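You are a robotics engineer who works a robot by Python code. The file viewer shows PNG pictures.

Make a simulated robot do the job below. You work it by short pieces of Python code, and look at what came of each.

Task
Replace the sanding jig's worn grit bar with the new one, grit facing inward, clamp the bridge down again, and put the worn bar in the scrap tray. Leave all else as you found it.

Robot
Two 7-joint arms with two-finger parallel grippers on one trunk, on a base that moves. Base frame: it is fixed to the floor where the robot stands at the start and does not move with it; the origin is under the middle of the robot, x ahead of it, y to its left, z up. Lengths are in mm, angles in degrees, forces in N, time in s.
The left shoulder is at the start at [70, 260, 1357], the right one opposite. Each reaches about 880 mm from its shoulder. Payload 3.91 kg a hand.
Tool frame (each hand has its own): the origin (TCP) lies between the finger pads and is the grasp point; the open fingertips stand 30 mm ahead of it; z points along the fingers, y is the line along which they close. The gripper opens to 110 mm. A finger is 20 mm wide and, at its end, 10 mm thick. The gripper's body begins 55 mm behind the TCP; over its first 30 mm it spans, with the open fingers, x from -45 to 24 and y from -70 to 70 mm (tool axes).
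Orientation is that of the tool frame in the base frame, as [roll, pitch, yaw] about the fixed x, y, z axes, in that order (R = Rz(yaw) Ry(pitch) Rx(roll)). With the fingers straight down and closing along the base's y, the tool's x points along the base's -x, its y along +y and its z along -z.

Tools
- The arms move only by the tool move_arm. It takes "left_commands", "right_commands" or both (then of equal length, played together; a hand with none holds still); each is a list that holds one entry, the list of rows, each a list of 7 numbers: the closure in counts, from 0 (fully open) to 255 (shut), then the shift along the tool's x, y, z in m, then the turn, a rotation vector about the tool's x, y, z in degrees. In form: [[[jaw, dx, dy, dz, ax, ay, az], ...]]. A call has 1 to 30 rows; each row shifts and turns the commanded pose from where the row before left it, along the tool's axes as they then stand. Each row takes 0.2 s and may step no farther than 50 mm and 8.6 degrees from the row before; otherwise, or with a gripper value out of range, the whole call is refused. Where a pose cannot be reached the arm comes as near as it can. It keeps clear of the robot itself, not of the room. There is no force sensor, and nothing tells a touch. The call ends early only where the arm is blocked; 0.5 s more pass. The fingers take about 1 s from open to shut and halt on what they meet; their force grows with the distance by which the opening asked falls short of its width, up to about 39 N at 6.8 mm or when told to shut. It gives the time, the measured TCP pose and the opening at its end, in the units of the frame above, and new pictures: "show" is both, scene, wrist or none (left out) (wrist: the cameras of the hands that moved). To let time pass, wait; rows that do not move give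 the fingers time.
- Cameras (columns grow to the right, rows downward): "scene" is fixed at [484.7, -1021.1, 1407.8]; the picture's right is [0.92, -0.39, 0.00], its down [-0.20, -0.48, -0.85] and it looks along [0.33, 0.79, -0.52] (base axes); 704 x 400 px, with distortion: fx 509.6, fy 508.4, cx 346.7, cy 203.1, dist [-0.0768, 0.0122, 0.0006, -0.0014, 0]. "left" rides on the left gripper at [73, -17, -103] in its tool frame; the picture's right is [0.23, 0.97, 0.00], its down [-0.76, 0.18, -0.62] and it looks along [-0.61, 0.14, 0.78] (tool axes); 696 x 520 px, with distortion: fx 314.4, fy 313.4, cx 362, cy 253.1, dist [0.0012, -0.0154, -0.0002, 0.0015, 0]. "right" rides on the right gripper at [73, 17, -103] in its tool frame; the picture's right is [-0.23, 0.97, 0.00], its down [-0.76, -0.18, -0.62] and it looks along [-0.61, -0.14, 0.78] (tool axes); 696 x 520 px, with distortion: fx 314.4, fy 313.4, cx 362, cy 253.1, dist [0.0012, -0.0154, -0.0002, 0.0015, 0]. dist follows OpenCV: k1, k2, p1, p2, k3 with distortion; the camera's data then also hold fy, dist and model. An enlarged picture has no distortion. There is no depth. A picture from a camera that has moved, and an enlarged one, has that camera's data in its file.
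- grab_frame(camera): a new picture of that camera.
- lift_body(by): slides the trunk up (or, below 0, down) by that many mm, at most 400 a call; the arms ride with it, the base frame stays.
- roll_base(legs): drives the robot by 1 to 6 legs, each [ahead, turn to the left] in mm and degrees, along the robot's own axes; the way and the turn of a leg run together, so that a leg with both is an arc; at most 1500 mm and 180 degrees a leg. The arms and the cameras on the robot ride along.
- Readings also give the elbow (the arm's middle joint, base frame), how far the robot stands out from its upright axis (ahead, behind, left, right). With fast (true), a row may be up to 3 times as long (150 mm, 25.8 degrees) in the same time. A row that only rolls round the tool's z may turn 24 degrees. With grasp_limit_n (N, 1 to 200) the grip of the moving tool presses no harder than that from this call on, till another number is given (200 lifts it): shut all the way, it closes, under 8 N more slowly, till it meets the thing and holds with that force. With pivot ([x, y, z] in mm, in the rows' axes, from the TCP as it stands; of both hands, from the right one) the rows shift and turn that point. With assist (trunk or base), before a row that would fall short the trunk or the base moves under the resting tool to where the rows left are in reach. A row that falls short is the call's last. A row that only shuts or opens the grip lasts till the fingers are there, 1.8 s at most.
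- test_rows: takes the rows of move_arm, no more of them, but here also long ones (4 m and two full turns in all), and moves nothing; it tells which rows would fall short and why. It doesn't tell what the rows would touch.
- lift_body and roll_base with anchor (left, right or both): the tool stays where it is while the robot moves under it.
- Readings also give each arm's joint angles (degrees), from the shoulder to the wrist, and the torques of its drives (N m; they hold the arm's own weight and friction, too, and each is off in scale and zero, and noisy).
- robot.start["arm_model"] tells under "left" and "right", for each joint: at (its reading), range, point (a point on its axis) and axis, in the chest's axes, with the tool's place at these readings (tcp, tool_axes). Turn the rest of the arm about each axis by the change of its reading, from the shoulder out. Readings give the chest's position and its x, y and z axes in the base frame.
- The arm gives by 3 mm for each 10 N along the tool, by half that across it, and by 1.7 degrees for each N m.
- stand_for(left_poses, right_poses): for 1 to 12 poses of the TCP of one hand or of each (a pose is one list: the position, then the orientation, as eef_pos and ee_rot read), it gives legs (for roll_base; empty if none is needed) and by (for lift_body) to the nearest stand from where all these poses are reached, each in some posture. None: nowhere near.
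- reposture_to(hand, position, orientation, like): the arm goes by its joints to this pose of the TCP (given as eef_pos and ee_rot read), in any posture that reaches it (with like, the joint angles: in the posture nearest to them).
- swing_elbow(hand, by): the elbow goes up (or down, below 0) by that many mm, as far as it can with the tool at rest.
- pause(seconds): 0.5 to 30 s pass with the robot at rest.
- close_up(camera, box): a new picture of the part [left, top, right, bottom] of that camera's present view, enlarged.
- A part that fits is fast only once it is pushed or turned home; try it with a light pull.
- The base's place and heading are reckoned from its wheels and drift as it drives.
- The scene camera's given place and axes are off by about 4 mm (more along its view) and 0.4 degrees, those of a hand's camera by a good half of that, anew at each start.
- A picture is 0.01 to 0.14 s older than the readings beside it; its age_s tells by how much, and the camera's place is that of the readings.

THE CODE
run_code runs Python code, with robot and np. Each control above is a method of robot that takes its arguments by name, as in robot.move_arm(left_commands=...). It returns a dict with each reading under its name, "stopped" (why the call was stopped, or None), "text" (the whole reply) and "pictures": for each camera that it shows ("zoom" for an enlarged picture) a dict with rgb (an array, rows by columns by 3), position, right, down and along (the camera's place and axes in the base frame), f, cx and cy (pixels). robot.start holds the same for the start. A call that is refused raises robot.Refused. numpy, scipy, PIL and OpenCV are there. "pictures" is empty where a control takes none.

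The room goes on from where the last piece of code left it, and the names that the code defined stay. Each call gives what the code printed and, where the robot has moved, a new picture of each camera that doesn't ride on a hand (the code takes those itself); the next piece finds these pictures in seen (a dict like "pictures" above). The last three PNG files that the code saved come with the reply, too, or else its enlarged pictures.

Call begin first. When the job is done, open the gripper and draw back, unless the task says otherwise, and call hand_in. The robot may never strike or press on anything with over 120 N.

Request:
begin()

```text
The code runs in /workdir/runs/start0.
clock: 0.0
left_eef_pos: [625.0, 115.4, 972.2]
left_ee_rot: [-180.0, 0.0, -179.9]
left_opening: 110.2
left_joint angles: [39.9, -9.3, -12.1, 68.2, 2.4, -109.0, 12.9]
left_joint torques: [20.66, -5.01, 1.9, 7.06, -0.08, -0.11, 0.08]
left_elbow: [333.6, 194.3, 1091.0]
right_eef_pos: [411.3, -356.0, 1022.0]
right_ee_rot: [180.0, 0.0, 180.0]
right_opening: 109.8
right_joint angles: [81.2, 56.7, -93.2, 122.0, -83.6, -9.6, 154.9]
right_joint torques: [16.82, 0.82, 6.19, 0.8, 0.05, -0.09, 0.06]
right_elbow: [301.7, -561.0, 1321.5]
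trunk travel left (down, up): [-867.0, 73.0]
robot x, y, heading: [1.2, 1.2, 0.3]
stands out: [671.0, 284.0, 325.0, 627.0]
chest position: [0.9, 0.1, 1356.0]
chest axes: [[1.0, 0.0, -0.0002], [0.0, 1.0, 0.0002], [0.0002, -0.0002, 1.0]]
at 0 s; pictures: scene
```

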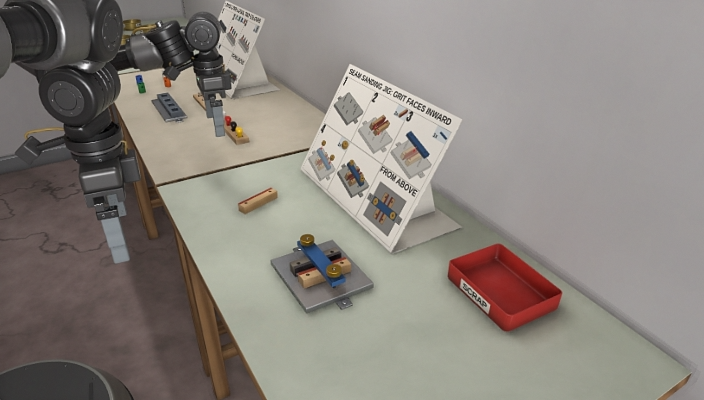

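```python
from PIL import Image
print({k:(v if k not in('pictures','text') else None) for k,v in robot.start.items()})
def sv(p,name):
    Image.fromarray(p['rgb']).save(name)
r=robot.close_up(camera='scene',box=[290,55,470,255]); sv(r['pictures']['zoom'],'a.png')
r=robot.close_up(camera='scene',box=[260,220,390,320]); sv(r['pictures']['zoom'],'b.png')
r=robot.close_up(camera='scene',box=[220,170,300,230]); sv(r['pictures']['zoom'],'c.png')
print(r['pictures']['zoom'].keys(), r['text'])
```

```text
{'stopped': None, 'text': None, 'clock': 0.0, 'left_eef_pos': [625.0, 115.4, 972.2], 'left_ee_rot': [-180.0, 0.0, -179.9], 'left_opening': 110.2, 'left_joint angles': [39.9, -9.3, -12.1, 68.2, 2.4, -109.0, 12.9], 'left_joint torques': [20.66, -5.01, 1.9, 7.06, -0.08, -0.11, 0.08], 'left_elbow': [333.6, 194.3, 1091.0], 'right_eef_pos': [411.3, -356.0, 1022.0], 'right_ee_rot': [180.0, 0.0, 180.0], 'right_opening': 109.8, 'right_joint angles': [81.2, 56.7, -93.2, 122.0, -83.6, -9.6, 154.9], 'right_joint torques': [16.82, 0.82, 6.19, 0.8, 0.05, -0.09, 0.06], 'right_elbow': [301.7, -561.0, 1321.5], 'trunk travel left (down, up)': [-867.0, 73.0], 'robot x, y, heading': [1.2, 1.2, 0.3], 'stands out': [671.0, 284.0, 325.0, 627.0], 'chest position': [0.9, 0.1, 1356.0], 'chest axes': [[1.0, 0.0, -0.0002], [0.0, 1.0, 0.0002], [0.0002, -0.0002, 1.0]], 'pictures': None, 'arm_model': {'left': {'at': [39.9, -9.3, -12.11, 68.2, 2.42, -108.99, 12.91], 'range': [[-66.0, 170.0], [-23.0, 147.0], [-147.0, 147.0], [2.0, 144.0], [-84.0, 84.0], [-115.0, 115.0], [-172.0, 172.0]], 'point': [[69.8, 188.0, 0.1], [69.8, 260.4, 0.0], [141.6, 242.0, -85.9], [331.9, 192.7, -266.1], [553.3, 132.0, -219.9], [624.7, 115.6, -194.6], [624.7, 115.6, -249.6]], 'axis': [[0.0, -1.0, 0.0002], [0.767, 0.0001, 0.6416],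 [-0.6332, 0.1618, 0.7569], [-0.2623, -0.9649, -0.0131], [-0.3174, 0.0734, 0.9454], [-0.2235, -0.9747, 0.0006], [-0.0003, 0.0007, 1.0]], 'slides': [False, False, False, False, False, False, False], 'tcp': [624.8, 115.5, -384.6], 'tool_axes': [[-1.0, 0.0002, -0.0003], [0.0002, 1.0, -0.0007], [0.0003, -0.0007, -1.0]]}, 'right': {'at': [81.24, 56.71, -93.15, 121.97, -83.65, -9.61, 154.89], 'range': [[-66.0, 170.0], [-23.0, 147.0], [-147.0, 147.0], [2.0, 144.0], [-84.0, 84.0], [-115.0, 115.0], [-172.0, 172.0]], 'point': [[69.8, -187.6, 0.1], [69.8, -259.9, 0.1], [131.3, -354.8, -9.3], [300.4, -559.2, -37.0], [422.1, -361.6, -67.7], [410.4, -356.2, -144.1], [410.4, -356.2, -199.1]], 'axis': [[0.0, -1.0, 0.0002], [-0.1521, -0.0002, -0.9884], [0.5425, -0.8359, -0.0833], [0.1973, 0.0304, 0.9799], [0.8926, -0.4189, -0.1667], [0.4248, 0.9053, -0.0007], [-0.0002, -0.0007, -1.0]], 'slides': [False, False, False, False, False, False, False], 'tcp': [410.4, -356.3, -334.1], 'tool_axes': [[-1.0, 0.0005, 0.0002], [0.0005, 1.0, -0.0007], [-0.0002, -0.0007, -1.0]]}}}
dict_keys(['position', 'right', 'down', 'along', 'f', 'cx', 'cy', 'age_s', 'rgb']) 6.57 times; it has an f, cx and cy of its own
at 0 s; pictures: a.png, b.png, c.png
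```

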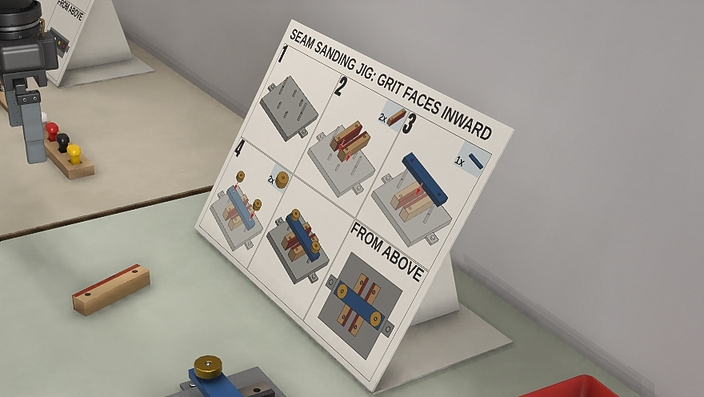

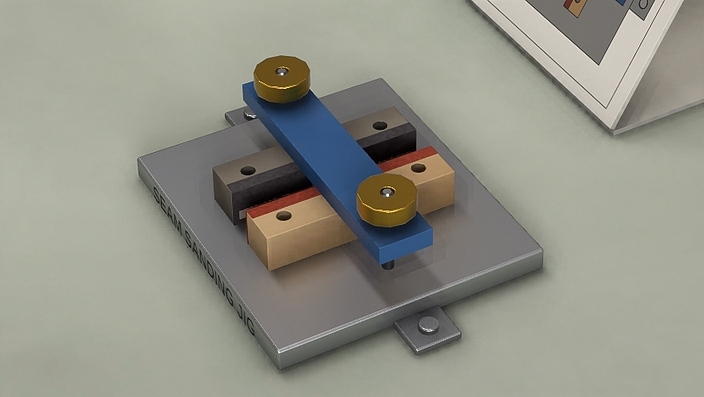

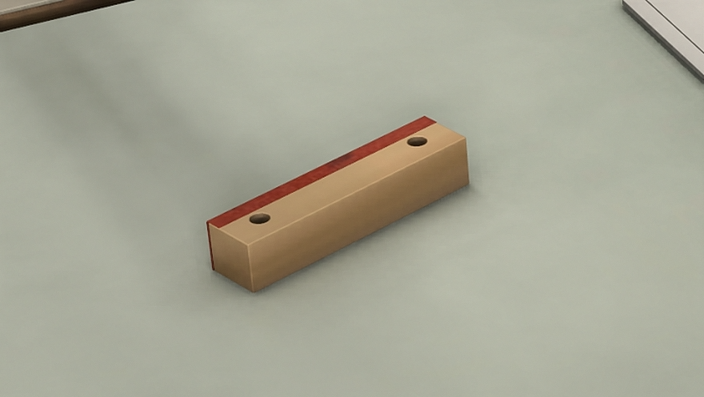

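```python
r=robot.close_up(camera='scene',box=[320,70,450,170]); sv(r['pictures']['zoom'],'a.png')
r=robot.close_up(camera='scene',box=[300,135,420,240]); sv(r['pictures']['zoom'],'b.png')
pl=robot.grab_frame(camera='left')['pictures']['left'];pr=robot.grab_frame(camera='right')['pictures']['right']
Image.fromarray(np.hstack([pl['rgb'],pr['rgb']])).save('c.png')
print({k:v for k,v in pr.items() if k!='rgb'})
print({k:v for k,v in robot.start['pictures']['scene'].items() if k!='rgb'})
```

```text
{'position': array([ 336.2, -339.4, 1126.4]), 'right': array([ 2.282e-01,  9.736e-01, -4.000e-04]), 'down': array([ 0.7621, -0.1783,  0.6225]), 'along': array([ 0.6059, -0.1423, -0.7826]), 'f': 314.4, 'cx': 362.0, 'cy': 253.1, 'fy': 313.4, 'dist': array([ 0.0012, -0.0154, -0.0002,  0.0015,  0.    ]), 'model': 'radial', 'age_s': 0.051}
{'position': array([  484.7, -1021.1,  1407.8]), 'right': array([ 0.9228, -0.3852,  0.    ]), 'down': array([-0.2005, -0.4804, -0.8538]), 'along': array([ 0.3289,  0.7879, -0.5206]), 'f': 509.6, 'cx': 346.7, 'cy': 203.1, 'fy': 508.4, 'dist': array([-0.0768,  0.0122,  0.0006, -0.0014,  0.    ]), 'model': 'radial', 'age_s': 0.06}
at 0 s; pictures: a.png, b.png, c.png
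```

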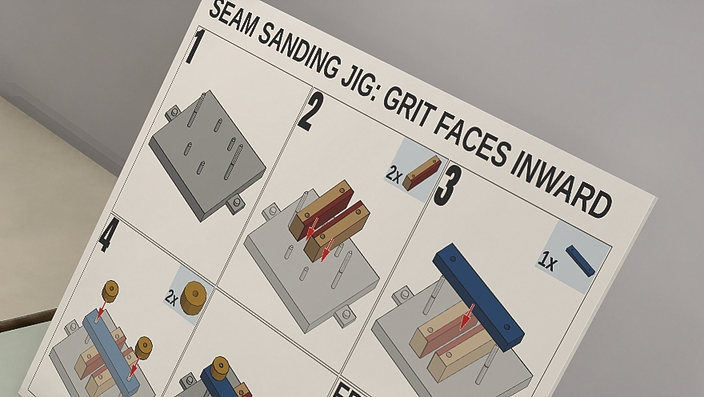

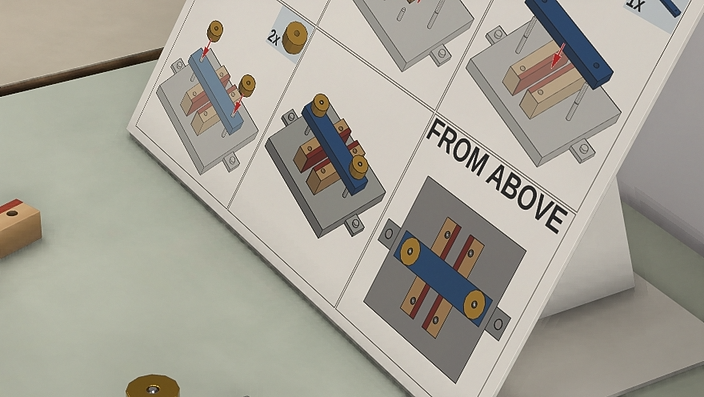

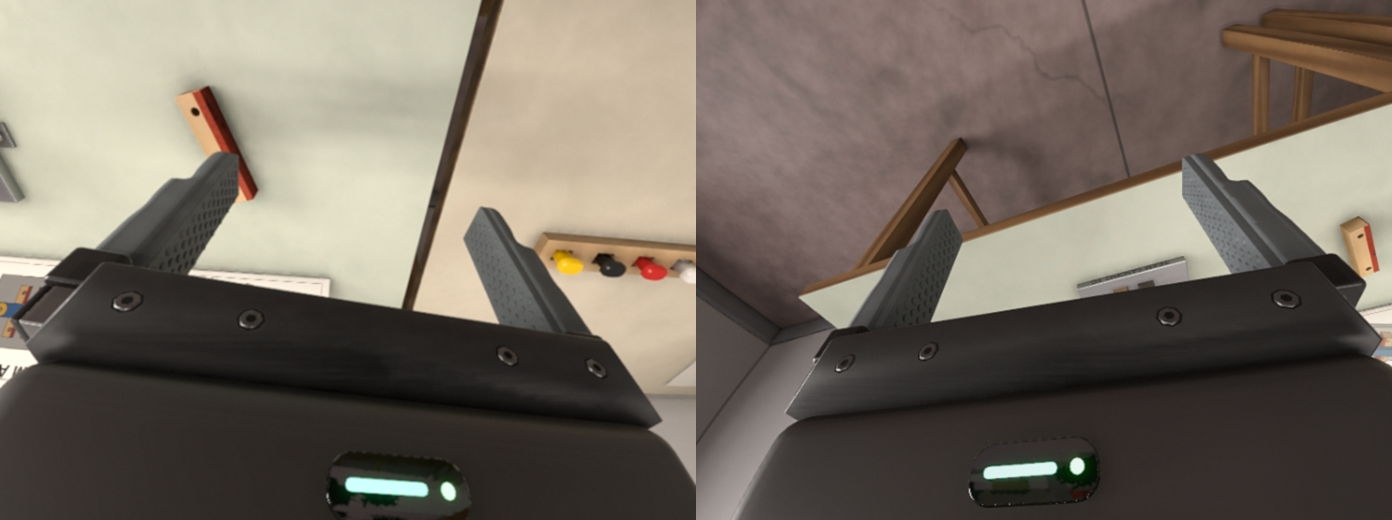

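```python
import cv2
from scipy.spatial.transform import Rotation as Rot
np.set_printoptions(precision=2,suppress=True,linewidth=150)
def Kof(p):
    return np.array([[p['f'],0,p['cx']],[0,p.get('fy',p['f']),p['cy']],[0,0,1.]]), np.array(p.get('dist',np.zeros(5)),float)
def ray(p,u,v):
    K,d=Kof(p)
    x,y=cv2.undistortPoints(np.array([[[u,v]]],float),K,d)[0,0]
    w=x*np.array(p['right'])+y*np.array(p['down'])+np.array(p['along'])
    return np.array(p['position'],float),w/np.linalg.norm(w)
def onz(p,u,v,z):
    o,w=ray(p,u,v); return o+w*(z-o[2])/w[2]
def tri(*obs):
    A=np.zeros((3,3));b=np.zeros(3);rs=[]
    for p,u,v in obs:
        o,w=ray(p,u,v);M=np.eye(3)-np.outer(w,w);A+=M;b+=M@o;rs.append((o,M))
    X=np.linalg.solve(A,b)
    return X,[round(float(np.linalg.norm(M@(X-o))),2) for o,M in rs]
def proj(p,X):
    K,d=Kof(p);X=np.atleast_2d(X).astype(float)
    Rm=np.array([p['right'],p['down'],p['along']])
    c=(X-np.array(p['position']))@Rm.T
    return cv2.projectPoints(c,np.zeros(3),np.zeros(3),K,d)[0][:,0]
zc=robot.close_up(camera='scene',box=[220,170,300,230])['pictures']['zoom']
zb=robot.close_up(camera='scene',box=[260,220,390,320])['pictures']['zoom']
sc0=robot.grab_frame(camera='scene')['pictures']['scene']
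X,e=tri((zc,260,218),(pl,195,111.5));print(X,e)
print(tri((zc,208,222),(pl,209,86)), tri((zc,427,116),(pl,257,190)))
zt=X[2]
print('table?',tri((zc,213,270),(pl,212,92)))
for n,(u,v) in dict(nutA=(281,72),nutB=(387,192)).items():
    print(n,[onz(zb,u,v,z) for z in (zt+20,zt+40,zt+60)])
```

```text
[652.61 -19.9  804.49] [1.54, 1.54]
(array([634.04,  -9.33, 800.19]), [3.94, 3.94]) (array([721.94,  30.46, 799.8 ]), [6.27, 6.27])
table? (array([637.71, -12.91, 784.12]), [0.89, 0.89])
nutA [array([ 729.18, -231.46,  824.49]), array([ 720.8 , -258.54,  844.49]), array([ 712.42, -285.61,  864.49])]
nutB [array([ 743.4 , -340.9 ,  824.49]), array([ 734.53, -364.22,  844.49]), array([ 725.66, -387.54,  864.49])]
at 0 s; pictures: 009_zoom.png, 010_zoom.png
```

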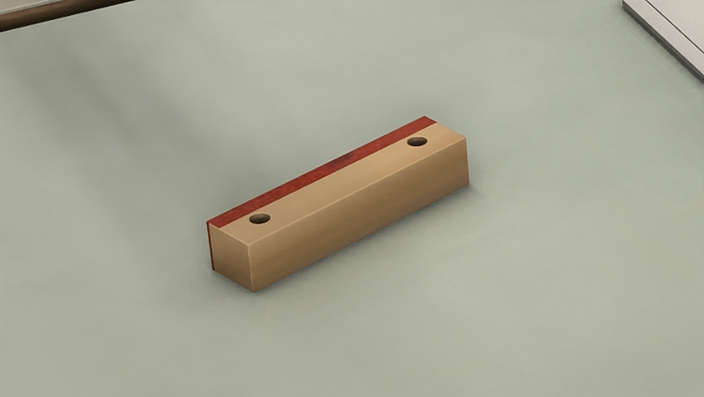

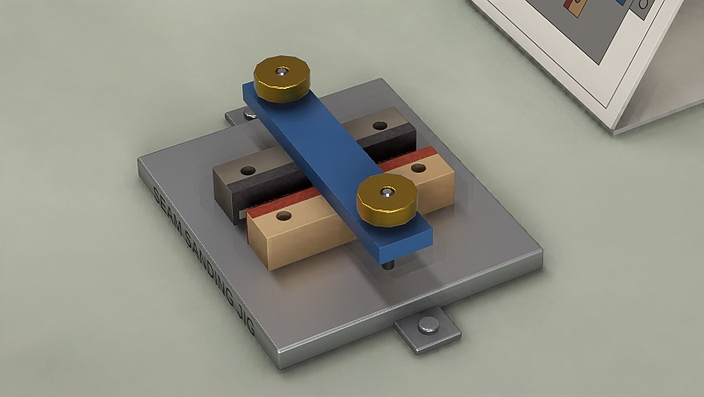

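```python
for n,(u,v) in dict(edge1=(157,185),edge2=(265,399),signL=(301,170),signR=(391,253),signBackR=(462,229),tray1=(447,277),tray2=(503,331),tray3=(562,305),far=(691,374),jig1=(271,262),jig2=(307,312),jig3=(373,288)).items():
    print(n,onz(sc0,u,v,780))
for n,(u,v) in dict(tray1=(447,261),tray2=(504,316),tray3=(563,292),tray4=(497,243)).items():
    print(n,onz(sc0,u,v,820))
for n,(u,v) in dict(signTL=(352,64),signTR=(463,118)).items():
    print(n,[onz(sc0,u,v,z) for z in (950,1000,1050)])
D=[180,0,180]
print(robot.stand_for(right_poses=[[721,-258,835]+D,[735,-364,835]+D,[735,-364,950]+D,[690,-10,790]+D,[690,-10,900]+D,[940,-560,860]+D])['text'])
print(robot.stand_for(right_poses=[[721,-258,835]+D,[735,-364,835]+D,[735,-364,950]+D])['text'])
```

```text
edge1 [471.16 196.39 780.  ]
edge2 [ 559.07 -533.53  780.  ]
signL [834.62 131.67 780.  ]
signR [ 889.26 -286.72  780.  ]
signBackR [1072.69 -269.3   780.  ]
tray1 [ 953.86 -396.98  780.  ]
tray2 [ 965.04 -556.84  780.  ]
tray3 [1103.94 -547.45  780.  ]
far [1182.3  -756.27  780.  ]
jig1 [ 655.19 -221.34  780.  ]
jig2 [ 675.27 -383.82  780.  ]
jig3 [ 809.36 -370.53  780.  ]
tray1 [ 949.12 -396.65  820.  ]
tray2 [ 956.9  -559.35  820.  ]
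tray3 [1089.7  -552.52  820.  ]
tray4 [1071.92 -386.06  820.  ]
signTL [array([1116.21,  447.77,  950.  ]), array([1047.24,  287.34, 1000.  ]), array([ 978.27,  126.91, 1050.  ])]
signTR [array([1183.49,  -72.6 ,  950.  ]), array([1107.17, -176.2 , 1000.  ]), array([1030.85, -279.79, 1050.  ])]
legs: [[0.0, -26.6], [335.4, 0.0], [0.0, 56.6]]
by: 0.0
legs: [[0.0, -18.4], [237.2, 0.0], [0.0, 18.4]]
by: 0.0
at 0 s; pictures: scene
```

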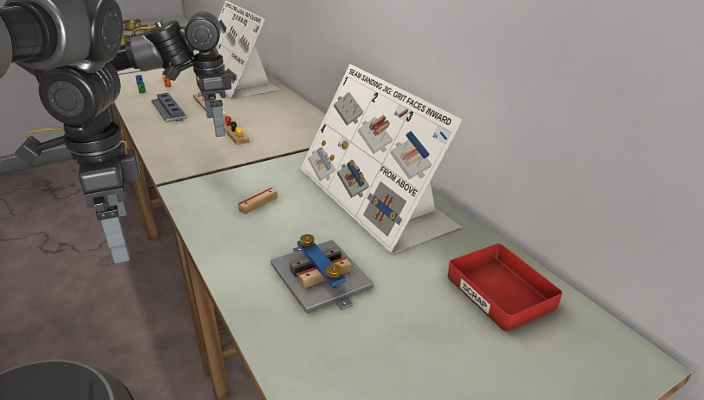

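```python
S={'r':robot.start}
JAW={'left':0,'right':0}
def upd(r):
    S['r']=r
    if r.get('stopped'): print('STOPPED:',r['stopped'])
    return r
def pose(h):
    r=S['r']; return np.array(r[h+'_eef_pos'],float),Rot.from_euler('xyz',r[h+'_ee_rot'],degrees=True)
def Rdown(yaw):  # yaw 0: tool x = -base x, y=+y
    return Rot.from_euler('z',yaw,degrees=True)*Rot.from_euler('xyz',[180,0,180],degrees=True)
def mkrows(p0,R0,p1,R1,jaw,step=30,astep=8):
    p1=np.array(p1,float)
    rv=(R0.inv()*R1).as_rotvec(degrees=True)
    n=int(max(1,np.ceil(np.linalg.norm(p1-p0)/step),np.ceil(np.linalg.norm(rv)/astep)))
    rows=[];R=R0
    for i in range(n):
        d=R.inv().apply((p1-p0)/n)/1000
        rows.append([jaw,*map(float,d),*map(float,rv/n)])
        R=R*Rot.from_rotvec(rv/n,degrees=True)
    return rows
def send(h,rows,**kw):
    for i in range(0,len(rows),30):
        r=upd(robot.move_arm(**{h+'_commands':[rows[i:i+30]]},**kw))
        if r.get('stopped'): break
    return r
def st(h='right'):
    r=S['r'];print(h,'pos',r[h+'_eef_pos'],'rot',r[h+'_ee_rot'],'open',r[h+'_opening'],'q',r[h+'_joint angles'],'tq',r[h+'_joint torques'],'t',r['clock'])
def goto(h,p1,R1=None,jaw=None,step=30,astep=8,quiet=False,**kw):
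    p0,R0=pose(h)
    if R1 is None:R1=R0
    if jaw is None: jaw=JAW[h]
    JAW[h]=jaw
    r=send(h,mkrows(p0,R0,p1,R1,jaw,step,astep),**kw)
    if not quiet: st(h)
    return r
def cam(c): return robot.grab_frame(camera=c)['pictures'][c]
def zoom(c,box): return robot.close_up(camera=c,box=[int(round(b)) for b in box])['pictures']['zoom']
r=goto('left',[430,300,1060],Rdown(0))
print(r['text'])
```

```text
STOPPED: stopped in row 2 (left hand): the arm was blocked (arm near the robot's body); the commanded pose is now the measured one
left pos [624.7, 115.9, 972.6] rot [-180.0, -0.1, -179.9] open 110.2 q [39.7, -10.2, -7.4, 68.3, -9.2, -109.3, 21.0] tq [19.91, -4.84, 1.42, 7.4, 0.0, -0.2, -0.02] t 1.2
clock: 1.2
left_eef_pos: [624.7, 115.9, 972.6]
left_ee_rot: [-180.0, -0.1, -179.9]
left_opening: 110.2
left_joint angles: [39.7, -10.2, -7.4, 68.3, -9.2, -109.3, 21.0]
left_joint torques: [19.91, -4.84, 1.42, 7.4, 0.0, -0.2, -0.02]
left_elbow: [330.1, 186.8, 1093.1]
left hand out of reach, approached as far as the arm can: row 2 (row 2: the arm would meet the robot's body; short by 26.0 mm and 0.0 degrees)
right_eef_pos: [411.4, -357.0, 1020.4]
right_ee_rot: [180.0, -0.1, 180.0]
right_opening: 109.8
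right_joint angles: [81.2, 56.7, -93.2, 121.9, -83.6, -9.7, 154.8]
right_joint torques: [15.79, 1.03, 5.76, 0.11, 0.01, 0.02, -0.03]
right_elbow: [301.7, -561.0, 1321.5]
left joints allow a turn about the tool's z of: [0.0, -220.0]
trunk travel left (down, up): [-867.0, 73.0]
robot x, y, heading: [1.2, 1.2, 0.3]
stands out: [675.0, 284.0, 325.0, 628.0]
chest position: [0.6, -0.6, 1356.8]
chest axes: [[1.0, 0.0, -0.0009], [0.0, 1.0, 0.0007], [0.0009, -0.0007, 1.0]]
stopped in row 2 (left hand): the arm was blocked (arm near the robot's body); the commanded pose is now the measured one
at 1 s; pictures: scene
```

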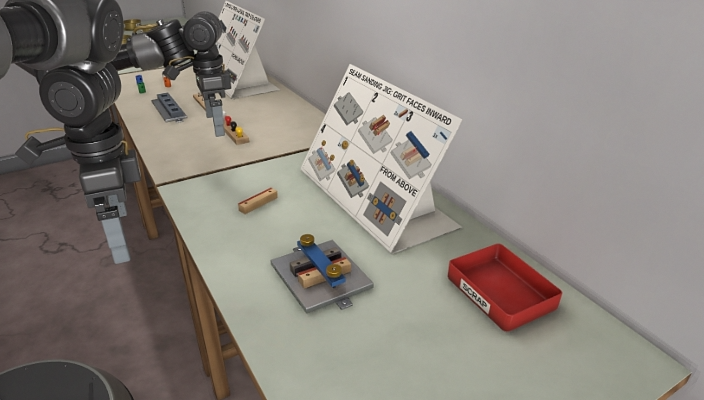

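```python
try:
    r=upd(robot.reposture_to(hand='left',position=[420,340,1040],orientation=[180,0,180]))
    print(r['text'])
except robot.Refused as e: print(e)
```

```text
clock: 5.8
left_eef_pos: [419.0, 339.7, 1039.7]
left_ee_rot: [179.9, -0.1, -179.8]
left_opening: 110.2
left_joint angles: [97.7, 51.4, -116.4, 122.2, -70.2, -6.5, 158.7]
left_joint torques: [16.65, -2.41, 8.51, 0.21, -0.2, -0.01, 0.07]
left_elbow: [328.2, 540.1, 1387.5]
right_eef_pos: [411.0, -356.5, 1020.7]
right_ee_rot: [180.0, -0.1, 180.0]
right_opening: 109.8
right_joint angles: [79.3, 56.5, -92.8, 120.8, -82.9, -11.1, 153.8]
right_joint torques: [16.85, 1.61, 6.21, 0.99, -0.07, 0.06, 0.06]
right_elbow: [297.9, -558.7, 1324.1]
trunk travel left (down, up): [-867.0, 73.0]
robot x, y, heading: [1.2, 1.2, 0.3]
stands out: [484.0, 284.0, 614.0, 626.0]
chest position: [1.0, -0.1, 1367.1]
chest axes: [[1.0, 0.0, -0.0004], [0.0, 1.0, 0.0001], [0.0004, -0.0001, 1.0]]
at 6 s; pictures: scene
```

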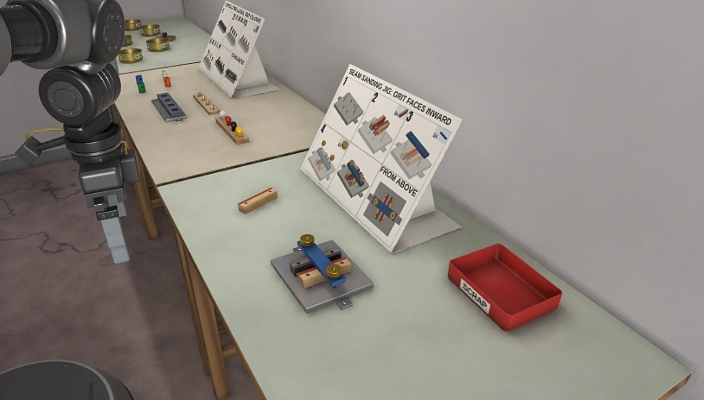

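```python
r=upd(robot.roll_base(legs=[[0,-37],[212,0],[0,43.7]]));print(r['text'])
```

```text
clock: 11.4
left_eef_pos: [548.0, 257.2, 1038.8]
left_ee_rot: [179.9, -0.2, -173.5]
left_opening: 110.2
left_joint angles: [97.6, 51.2, -116.1, 122.1, -70.3, -6.5, 158.7]
left_joint torques: [16.65, -1.31, 8.23, 0.53, -0.18, 0.01, 0.01]
left_elbow: [432.7, 444.8, 1387.5]
right_eef_pos: [617.4, -435.7, 1021.2]
right_ee_rot: [180.0, 0.0, -173.6]
right_opening: 109.8
right_joint angles: [79.3, 56.4, -92.7, 120.9, -83.0, -11.1, 153.9]
right_joint torques: [16.14, 1.55, 6.12, 0.57, 0.19, 0.05, -0.03]
right_elbow: [529.5, -648.4, 1322.8]
trunk travel left (down, up): [-878.0, 62.0]
robot x, y, heading: [167.8, -123.1, 6.3]
stands out: [485.0, 284.0, 613.0, 627.0]
chest position: [169.3, -126.9, 1367.7]
chest axes: [[0.9937, 0.112, -0.0003], [-0.112, 0.9937, 0.0008], [0.0004, -0.0008, 1.0]]
at 11 s; pictures: scene
```

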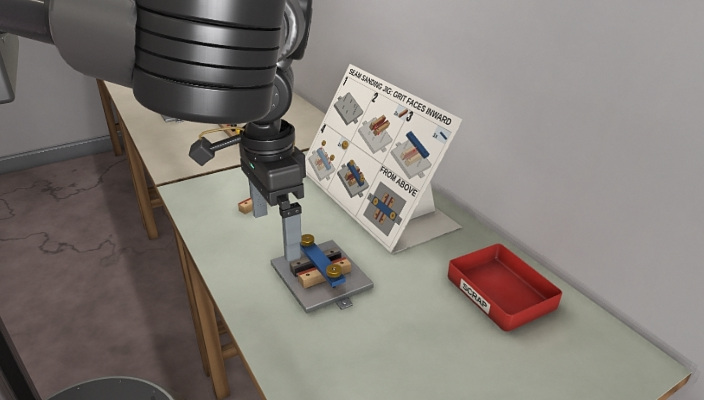

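```python
goto('right',[680,-320,930],Rdown(7))
p1=cam('right');sv(p1,'a.png')
print(S['r']['text'])
```

```text
right pos [679.4, -318.3, 930.7] rot [-179.9, -0.4, -173.2] open 109.8 q [78.1, 33.1, -106.1, 97.3, -69.0, -12.4, 152.8] tq [21.19, 0.57, 6.27, 1.28, 0.16, -0.13, 0.05] t 13.1
clock: 13.1
left_eef_pos: [547.7, 258.1, 1039.4]
left_ee_rot: [179.9, -0.2, -173.5]
left_opening: 110.2
left_joint angles: [98.3, 51.4, -115.9, 122.5, -70.8, -5.9, 159.0]
left_joint torques: [15.67, -2.46, 8.11, 0.16, -0.05, -0.02, 0.02]
left_elbow: [431.7, 444.5, 1388.2]
right_eef_pos: [679.4, -318.3, 930.7]
right_ee_rot: [-179.9, -0.4, -173.2]
right_opening: 109.8
right_joint angles: [78.1, 33.1, -106.1, 97.3, -69.0, -12.4, 152.8]
right_joint torques: [21.19, 0.57, 6.27, 1.28, 0.16, -0.13, 0.05]
right_elbow: [610.3, -520.3, 1286.7]
right joints allow a turn about the tool's z of: [20.0, -330.0]
trunk travel left (down, up): [-870.0, 70.0]
robot x, y, heading: [167.8, -123.1, 6.3]
stands out: [563.0, 284.0, 614.0, 518.0]
chest position: [168.9, -126.1, 1361.6]
chest axes: [[0.9938, 0.1114, -0.0004], [-0.1114, 0.9938, -0.0001], [0.0004, 0.0002, 1.0]]
at 13 s; pictures: scene, a.png
```

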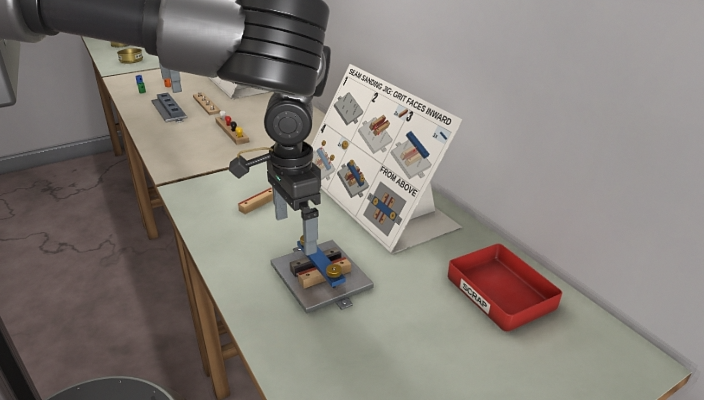

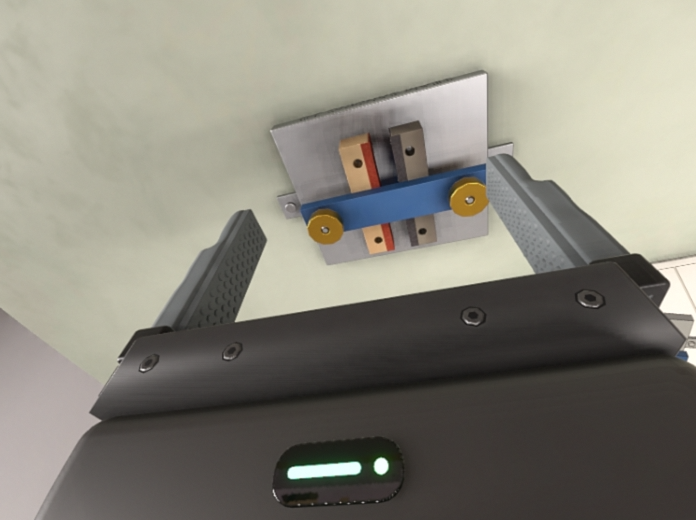

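```python
z1=zoom('right',[285,100,505,265]);sv(z1,'a.png')
goto('right',[745,-290,915],Rdown(7))
p2=cam('right');sv(p2,'c.png')
uv=proj(p2,[728,-311,825])[0];print(uv)
z2=zoom('right',[uv[0]-130,max(0,uv[1]-97),uv[0]+130,max(0,uv[1]-97)+195]);sv(z2,'b.png')
```

```text
right pos [743.9, -291.6, 915.1] rot [-180.0, 0.3, -173.1] open 109.8 q [77.3, 24.8, -105.6, 77.6, -66.9, -7.1, 142.5] tq [23.42, -0.76, 5.47, -0.34, 0.19, -0.12, -0.03] t 14.2
[325.9  134.26]
at 14 s; pictures: scene, a.png, c.png, b.png
```

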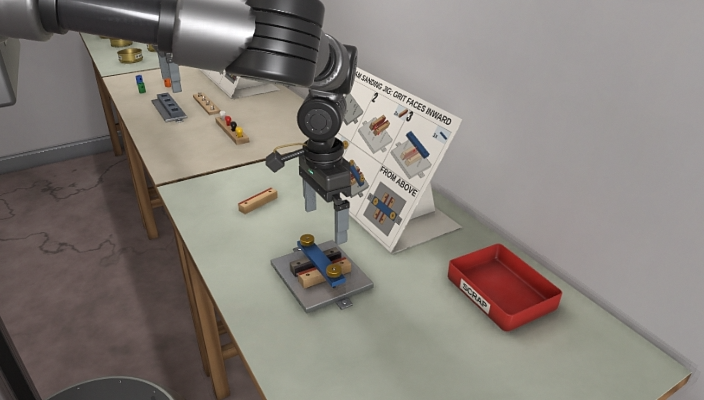

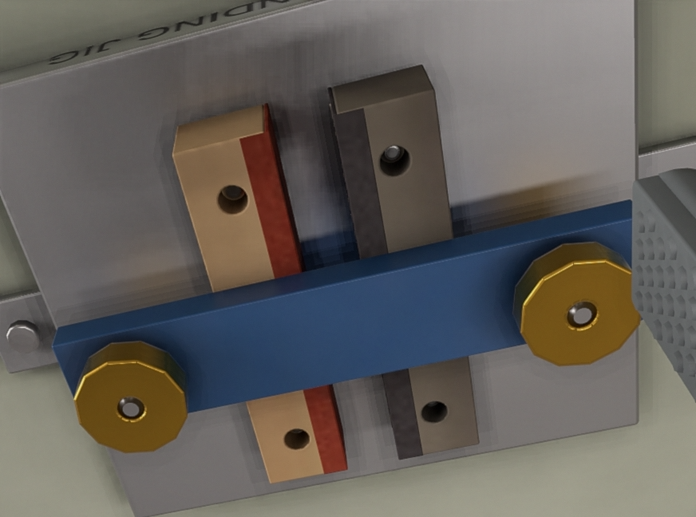

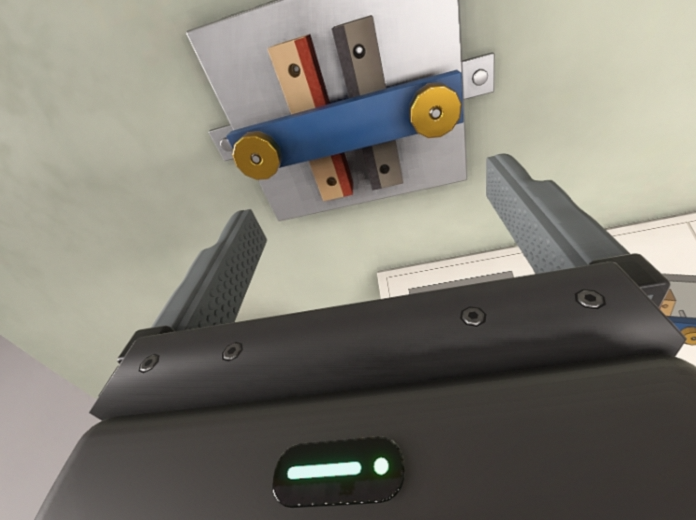

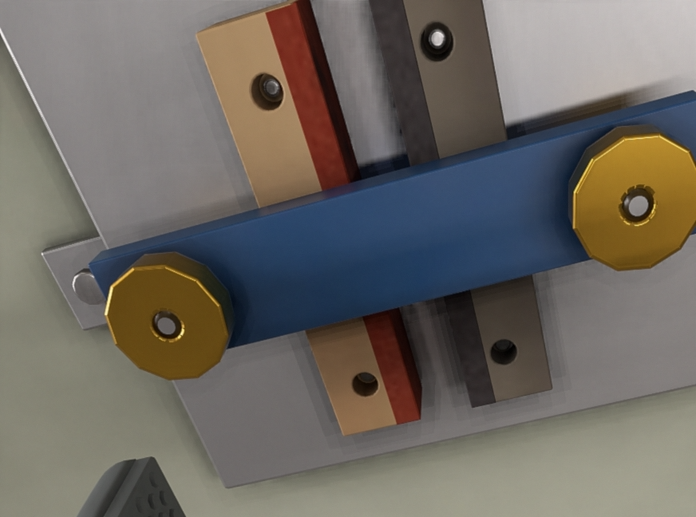

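```python
F=dict(studA=((582,315),(638,205),(281,71)),studB=((131,408),(167,325),(387,191)),
 wornNear=((395,160),(437,41),(248,171)),wornFar=((434,412),(504,352),(380,126)),
 goodNear=((233,199),(267,91),(284,216)),goodFar=((297,439),(365,384),(418,168)),
 goodC1=((174,153),(197,33),(267,237)),goodC2=((271,483),(343,435),(455,171)),
 wornC=((479,443),(552,389),None),wornC2=((399,459),(473,407),(416,126)),goodC3=((347,469),(419,420),None))
for k,(a,b,c) in F.items():
    X,e=tri((z1,*a),(z2,*b));print(k,X,e, tri((z1,*a),(z2,*b),(zb,*c)) if c else '')
print('plate corner',tri((p1,487,71),(zb,138,157)),tri((p1,489,235),(p2,467,180)),tri((p1,327,265),(p2,279,220)),tri((p1,271,128),(p2,186,32)))
def ortho(p,c,z,half=(80,60),s=6,yaw=7,grid=10):
    # top view: image up = +x', image left = +y'
    W,H=int(2*half[0]*s),int(2*half[1]*s)
    uu,vv=np.meshgrid(np.arange(W),np.arange(H))
    ex=np.array([np.cos(np.radians(yaw)),np.sin(np.radians(yaw))]);ey=np.array([-ex[1],ex[0]])
    a=-(vv-H/2)/s;b=-(uu-W/2)/s
    X=np.stack([c[0]+a*ex[0]+b*ey[0],c[1]+a*ex[1]+b*ey[1],np.full(a.shape,float(z))],-1).reshape(-1,3)
    Rm=np.array([p['right'],p['down'],p['along']]);cc=(X-np.array(p['position']))@Rm.T
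    K,d=Kof(p);x=cc[:,0]/cc[:,2];y=cc[:,1]/cc[:,2];r2=x*x+y*y
    k=1+d[0]*r2+d[1]*r2**2
    xd=x*k+2*d[2]*x*y+d[3]*(r2+2*x*x);yd=y*k+d[2]*(r2+2*y*y)+2*d[3]*x*y
    mx=(K[0,0]*xd+K[0,2]).reshape(H,W).astype('f4');my=(K[1,1]*yd+K[1,2]).reshape(H,W).astype('f4')
    im=cv2.remap(p['rgb'],mx,my,cv2.INTER_CUBIC)
    if grid:
        o=im.copy()
        for g in np.arange(-300,301,grid):
            cv2.line(o,(int(W/2+g*s),0),(int(W/2+g*s),H),(0,255,0) if g==0 else (0,255,255),1)
            cv2.line(o,(0,int(H/2+g*s)),(W,int(H/2+g*s)),(0,255,0) if g==0 else (0,255,255),1)
        im=cv2.addWeighted(im,.7,o,.3,0)
    return im
def svi(im,n): Image.fromarray(im).save(n)
```

```text
studA [ 719.32 -246.96  837.47] [0.39, 0.39] (array([ 721.9 , -246.27,  835.1 ]), [1.3, 1.77, 2.87])
studB [ 733.64 -352.99  837.32] [0.44, 0.44] (array([ 736.18, -353.81,  835.12]), [1.33, 1.5, 2.53])
wornNear [ 688.41 -285.77  813.26] [0.45, 0.45] (array([ 690.37, -285.86,  811.64]), [1.62, 1.64, 3.06])
wornFar [ 759.37 -276.21  813.27] [0.35, 0.35] (array([ 762.78, -275.82,  809.86]), [1.11, 1.68, 2.56])
goodNear [ 693.44 -323.68  813.78] [0.46, 0.46] (array([ 695.57, -324.17,  811.45]), [1.51, 1.66, 2.9])
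goodFar [ 763.87 -314.08  814.2 ] [0.44, 0.44] (array([ 767.51, -314.44,  810.34]), [1.14, 1.58, 2.33])
goodC1 [ 681.47 -335.86  813.06] [0.49, 0.49] (array([ 683.18, -336.22,  812.25]), [1.72, 1.46, 2.98])
goodC2 [ 778.16 -322.71  814.85] [0.5, 0.5] (array([ 782.87, -323.35,  810.04]), [1.26, 1.79, 2.56])
wornC [ 771.5  -263.73  813.  ] [0.5, 0.5] 
wornC2 [ 774.59 -285.83  813.08] [0.29, 0.29] (array([ 777.56, -285.58,  811.5 ]), [1.56, 1.85, 3.31])
goodC3 [ 776.48 -300.89  813.54] [0.61, 0.61] 
plate corner (array([ 649.76, -231.15,  793.17]), [3.13, 3.13]) (array([ 783.93, -212.3 ,  793.73]), [0.87, 0.87]) (array([ 804.62, -368.4 ,  792.86]), [0.03, 0.03]) (array([ 668.53, -388.02,  790.14]), [1.12, 1.12])
at 14 s; pictures: none, as the robot has not moved
```

```python
YAW=7.7
A=np.array([719.3,-247.0,837.]);B=np.array([733.6,-353.0,837.])
def zoomat(c,X,half=40,p=None):
    p=p or cam(c);uv=proj(p,X)[0]
    d=np.linalg.norm(np.array(X)-p['position']);h=max(half*p['f']/d,20)
    H,W=p['rgb'].shape[:2];hw=h*W/H
    l=min(max(uv[0]-hw,0),W-2*hw);t=min(max(uv[1]-h,0),H-2*h)
    return zoom(c,[max(l,0),max(t,0),min(l+2*hw,W),min(t+2*h,H)])
def roll(h,deg,dz=0,jaw=None,step=20,**kw):
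    # deg>0: counter-clockwise seen from above ; dz>0: up (mm)
    if jaw is None: jaw=JAW[h]
    JAW[h]=jaw
    n=int(np.ceil(abs(deg)/step))
    return send(h,[[jaw,0,0,-dz/n/1000,0,0,-deg/n]]*n,**kw)
def settle(h,p,R,n=2,tol=0.35):
    for i in range(n):
        p0,R0=pose(h)
        if np.linalg.norm(p0-p)<tol and np.degrees((R0.inv()*R).magnitude())<0.25: break
        goto(h,p,R,quiet=True)
goto('right',[A[0],A[1],885],Rdown(YAW))
V=[]
ims=[]
for k in range(4):
    if k: roll('right',90)
    st()
    p=cam('right');z=zoomat('right',A,35,p)
    V.append(dict(p=p,z=z,pose=pose('right')))
    ims.append(ortho(z,A,836,half=(22,22),s=10,yaw=YAW))
svi(np.vstack([np.hstack(ims[:2]),np.hstack(ims[2:])]),'a.png')
svi(np.vstack([np.hstack([v['p']['rgb'] for v in V[:2]]),np.hstack([v['p']['rgb'] for v in V[2:]])]),'b.png')
```

```text
right pos [719.6, -245.7, 885.9] rot [-180.0, 0.3, -172.1] open 109.8 q [74.6, 19.6, -106.9, 77.7, -65.1, -9.8, 146.7] tq [22.27, -0.83, 5.64, 0.33, 0.12, 0.01, 0.03] t 15.1
right pos [719.6, -245.7, 885.9] rot [-180.0, 0.3, -172.1] open 109.8 q [74.6, 19.6, -106.9, 77.7, -65.1, -9.8, 146.7] tq [22.27, -0.83, 5.64, 0.33, 0.12, 0.01, 0.03] t 15.1
right pos [719.8, -245.8, 885.6] rot [-179.7, 0.1, -81.7] open 109.8 q [81.7, 16.0, -123.6, 79.6, -53.2, -2.1, 63.7] tq [23.81, -0.7, 4.71, -0.17, -0.07, -0.1, 0.09] t 16.6
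right pos [719.1, -245.8, 886.0] rot [-179.9, 0.1, 8.3] open 109.8 q [82.3, 16.0, -124.0, 80.1, -53.2, -1.4, -26.0] tq [22.73, -1.04, 5.22, -0.82, 0.13, -0.12, 0.03] t 18.1
right pos [720.1, -245.6, 885.7] rot [-180.0, 0.2, 98.0] open 109.8 q [83.1, 15.5, -125.5, 80.3, -52.3, -0.7, -114.9] tq [23.41, -1.92, 4.2, -1.18, 0.13, 0.05, 0.0] t 19.5
at 20 s; pictures: scene, a.png, b.png
```

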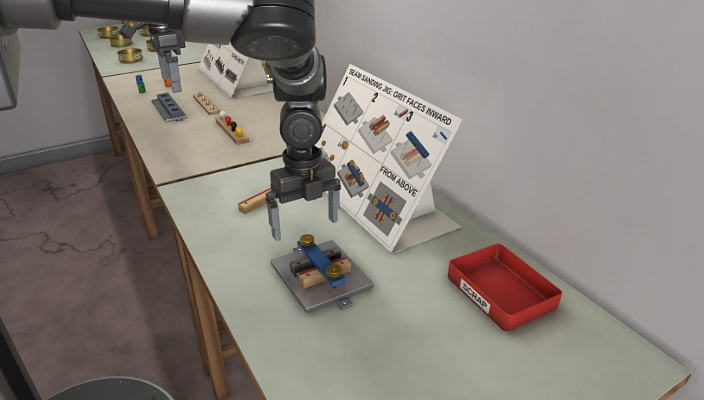

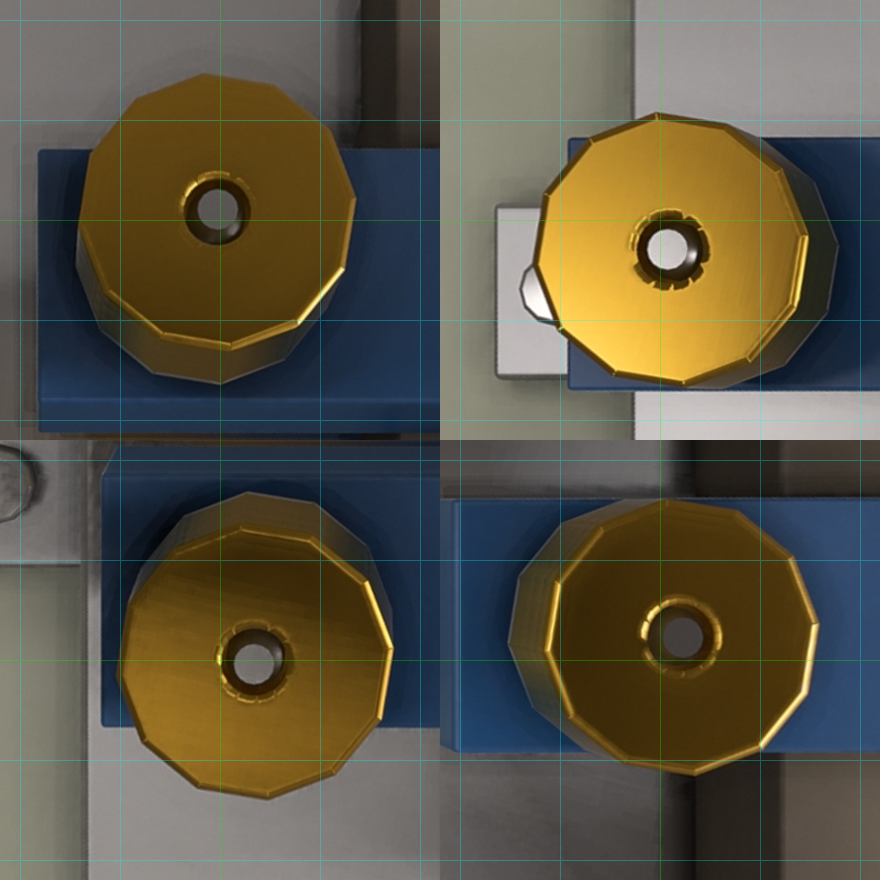

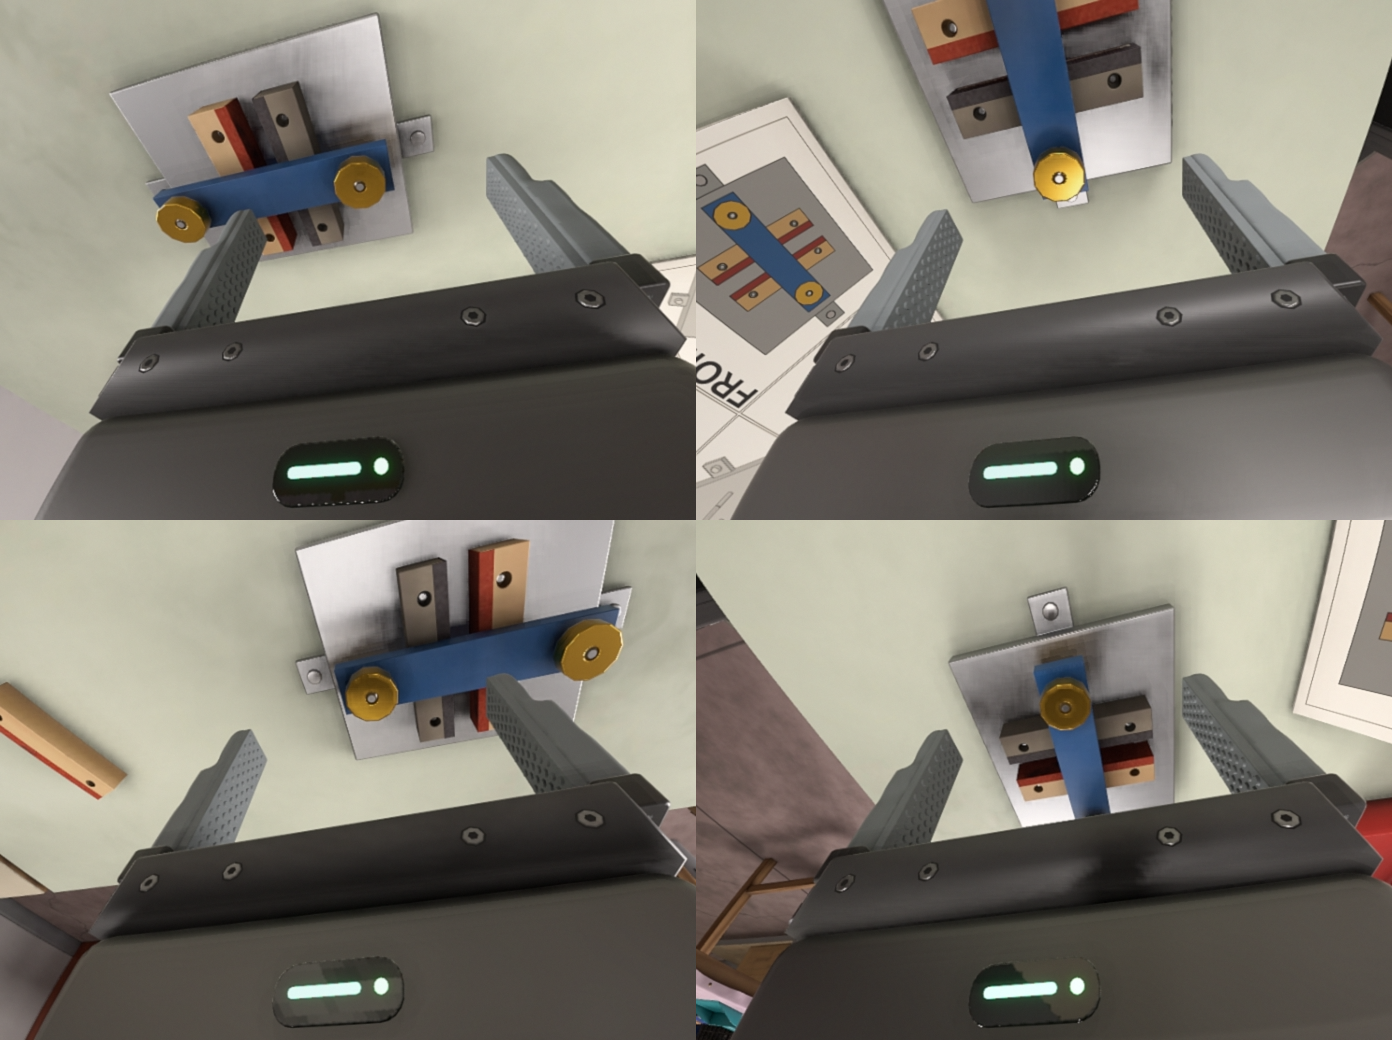

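```python
from scipy.ndimage import map_coordinates, gaussian_filter
from scipy.optimize import least_squares, minimize
def fitcirc(p,X,r0,sign=1,search=4.,rr=0.6,s=10):
    hw=search+r0+3
    im=ortho(p,X,X[2],half=(hw,hw),s=s,yaw=0,grid=0)
    g=gaussian_filter(np.log(im.astype(float).mean(2)+15),1.2);n=g.shape[0];c0=n/2
    th=np.linspace(0,2*np.pi,48,endpoint=False);cs,sn=np.cos(th),np.sin(th)
    def sc(cx,cy,r):
        cx=np.asarray(cx)[...,None];cy=np.asarray(cy)[...,None]
        o=map_coordinates(g,[cy+(r+2.5)*sn,cx+(r+2.5)*cs],order=1);i=map_coordinates(g,[cy+(r-2.5)*sn,cx+(r-2.5)*cs],order=1)
        return np.tanh(3*sign*(o-i)).mean(-1)+0.2*(sign*(o-i)).mean(-1)
    gx,gy=np.meshgrid(np.arange(-search*s,search*s+1,1.5)+c0,np.arange(-search*s,search*s+1,1.5)+c0)
    best=(-9,)
    for r in np.arange(r0-rr,r0+rr+.01,.2)*s:
        v=sc(gx,gy,r);k=np.argmax(v)
        if v.flat[k]>best[0]:best=(v.flat[k],gx.flat[k],gy.flat[k],r)
    o=minimize(lambda x:-sc(x[0],x[1],x[2]),best[1:],method='Nelder-Mead',options=dict(initial_simplex=np.array(best[1:])+np.vstack([np.zeros(3),np.eye(3)])))
    cx,cy,r=o.x
    P=np.array([X[0]-(cy-c0)/s,X[1]-(cx-c0)/s,X[2]])
    cv2.circle(im,(int(cx*16),int(cy*16)),int(r*16),(0,255,0),1,cv2.LINE_AA,4)
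    return P,r/s,-o.fun,cv2.resize(im,(150,150),interpolation=cv2.INTER_AREA)
PT=dict(A=[719.0,-248.7,836.],B=[733.3,-354.5,836.],wn=[688.2,-287.3,812.],wf=[759.2,-277.7,812.],gn=[693.2,-325.2,812.],gf=[763.7,-315.6,812.])
OBS=[];tiles=[]
def collect():
    p=cam('right');row=[]
    for k,X in PT.items():
        uv=proj(p,X)[0]
        if not(15<uv[0]<680 and 15<uv[1]<300): row.append(np.zeros((150,150,3),'u1'));continue
        z=zoomat('right',X,25,p)
        P,r,sco,im=fitcirc(z,np.array(X),*( (2.0,-1) if k in 'AB' else (3.3,1)))
        OBS.append(dict(k=k,z={a:b for a,b in z.items() if a!='rgb'},uv=proj(z,P)[0],pose=pose('right'),P=P,r=r,sc=sco,i=len(tiles)))
        cv2.putText(im,'%s %.2f'%(k,sco),(2,14),0,.5,(255,255,255),1);row.append(im)
    tiles.append(np.hstack(row))
C=np.array([726.2,-301.5,0])
goto('right',[C[0],C[1],890],quiet=True);collect()
for k in range(3):
    roll('right',-90);collect()
goto('right',[C[0]-30,C[1],885],quiet=True);collect()
goto('right',[C[0]+20,C[1]+10,930],quiet=True);collect()
st();svi(np.vstack(tiles),'a.png')
for o in OBS:print(o['i'],o['k'],o['P'],round(o['r'],2),round(o['sc'],2))
```

```text
right pos [746.3, -292.6, 931.9] rot [-180.0, 0.0, -171.8] open 109.8 q [75.2, 26.1, -96.8, 77.7, -74.1, -10.1, 139.3] tq [22.52, 0.03, 5.93, 1.06, 0.03, -0.17, 0.04] t 26.5
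0 A [ 721.64 -248.74  836.  ] 2.05 1.24
0 B [ 736.07 -356.04  836.  ] 2.03 1.18
0 wn [ 690.65 -287.87  812.  ] 3.49 1.03
0 wf [ 761.92 -278.13  812.  ] 3.57 1.01
0 gn [ 695.84 -326.    812.  ] 3.53 1.1
0 gf [ 767.14 -316.49  812.  ] 3.53 1.08
1 A [ 718.39 -250.68  836.  ] 2.31 1.02
1 B [ 732.63 -357.79  836.  ] 2.06 1.1
1 wn [ 687.26 -289.9   812.  ] 3.45 0.94
1 wf [ 758.8 -280.2  812. ] 3.48 1.11
1 gn [ 692.54 -328.12  812.  ] 3.52 1.07
1 gf [ 763.94 -318.4   812.  ] 3.54 1.13
2 A [ 717.55 -248.57  836.  ] 2.02 1.14
2 B [ 731.89 -355.93  836.  ] 2.26 1.02
2 wn [ 686.66 -288.83  812.  ] 3.32 0.81
2 wf [ 757.61 -278.79  812.  ] 3.59 0.88
2 gn [ 691.63 -326.41  812.  ] 3.53 1.04
2 gf [ 762.74 -316.86  812.  ] 3.6 0.93
3 A [ 720.11 -247.23  836.  ] 2.26 1.0
3 B [ 734.91 -353.43  836.  ] 2.0 1.13
3 wn [ 689.28 -286.13  812.  ] 3.46 1.12
3 wf [ 760.18 -276.37  812.  ] 3.5 1.04
3 gn [ 694.45 -324.05  812.  ] 3.53 1.09
3 gf [ 765.38 -314.33  812.  ] 3.48 1.1
4 A [ 720.88 -245.49  836.  ] 1.98 1.03
4 B [ 735.27 -352.04  836.  ] 1.99 1.07
4 wn [ 689.54 -284.75  812.  ] 3.5 0.98
4 wf [ 760.52 -275.07  812.  ] 3.47 1.08
4 gn [ 694.82 -322.7   812.  ] 3.52 1.04
4 gf [ 765.65 -313.03  812.  ] 3.47 1.11
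5 A [ 719.7  -246.37  836.  ] 2.01 1.2
5 B [ 734.1  -353.46  836.  ] 2.02 1.15
5 wn [ 688.37 -285.64  812.  ] 3.44 1.1
5 wf [ 759.64 -276.1   812.  ] 3.49 1.06
5 gn [ 693.66 -323.82  812.  ] 3.54 1.11
5 gf [ 764.85 -314.22  812.  ] 3.5 1.06
at 26 s; pictures: scene, a.png
```

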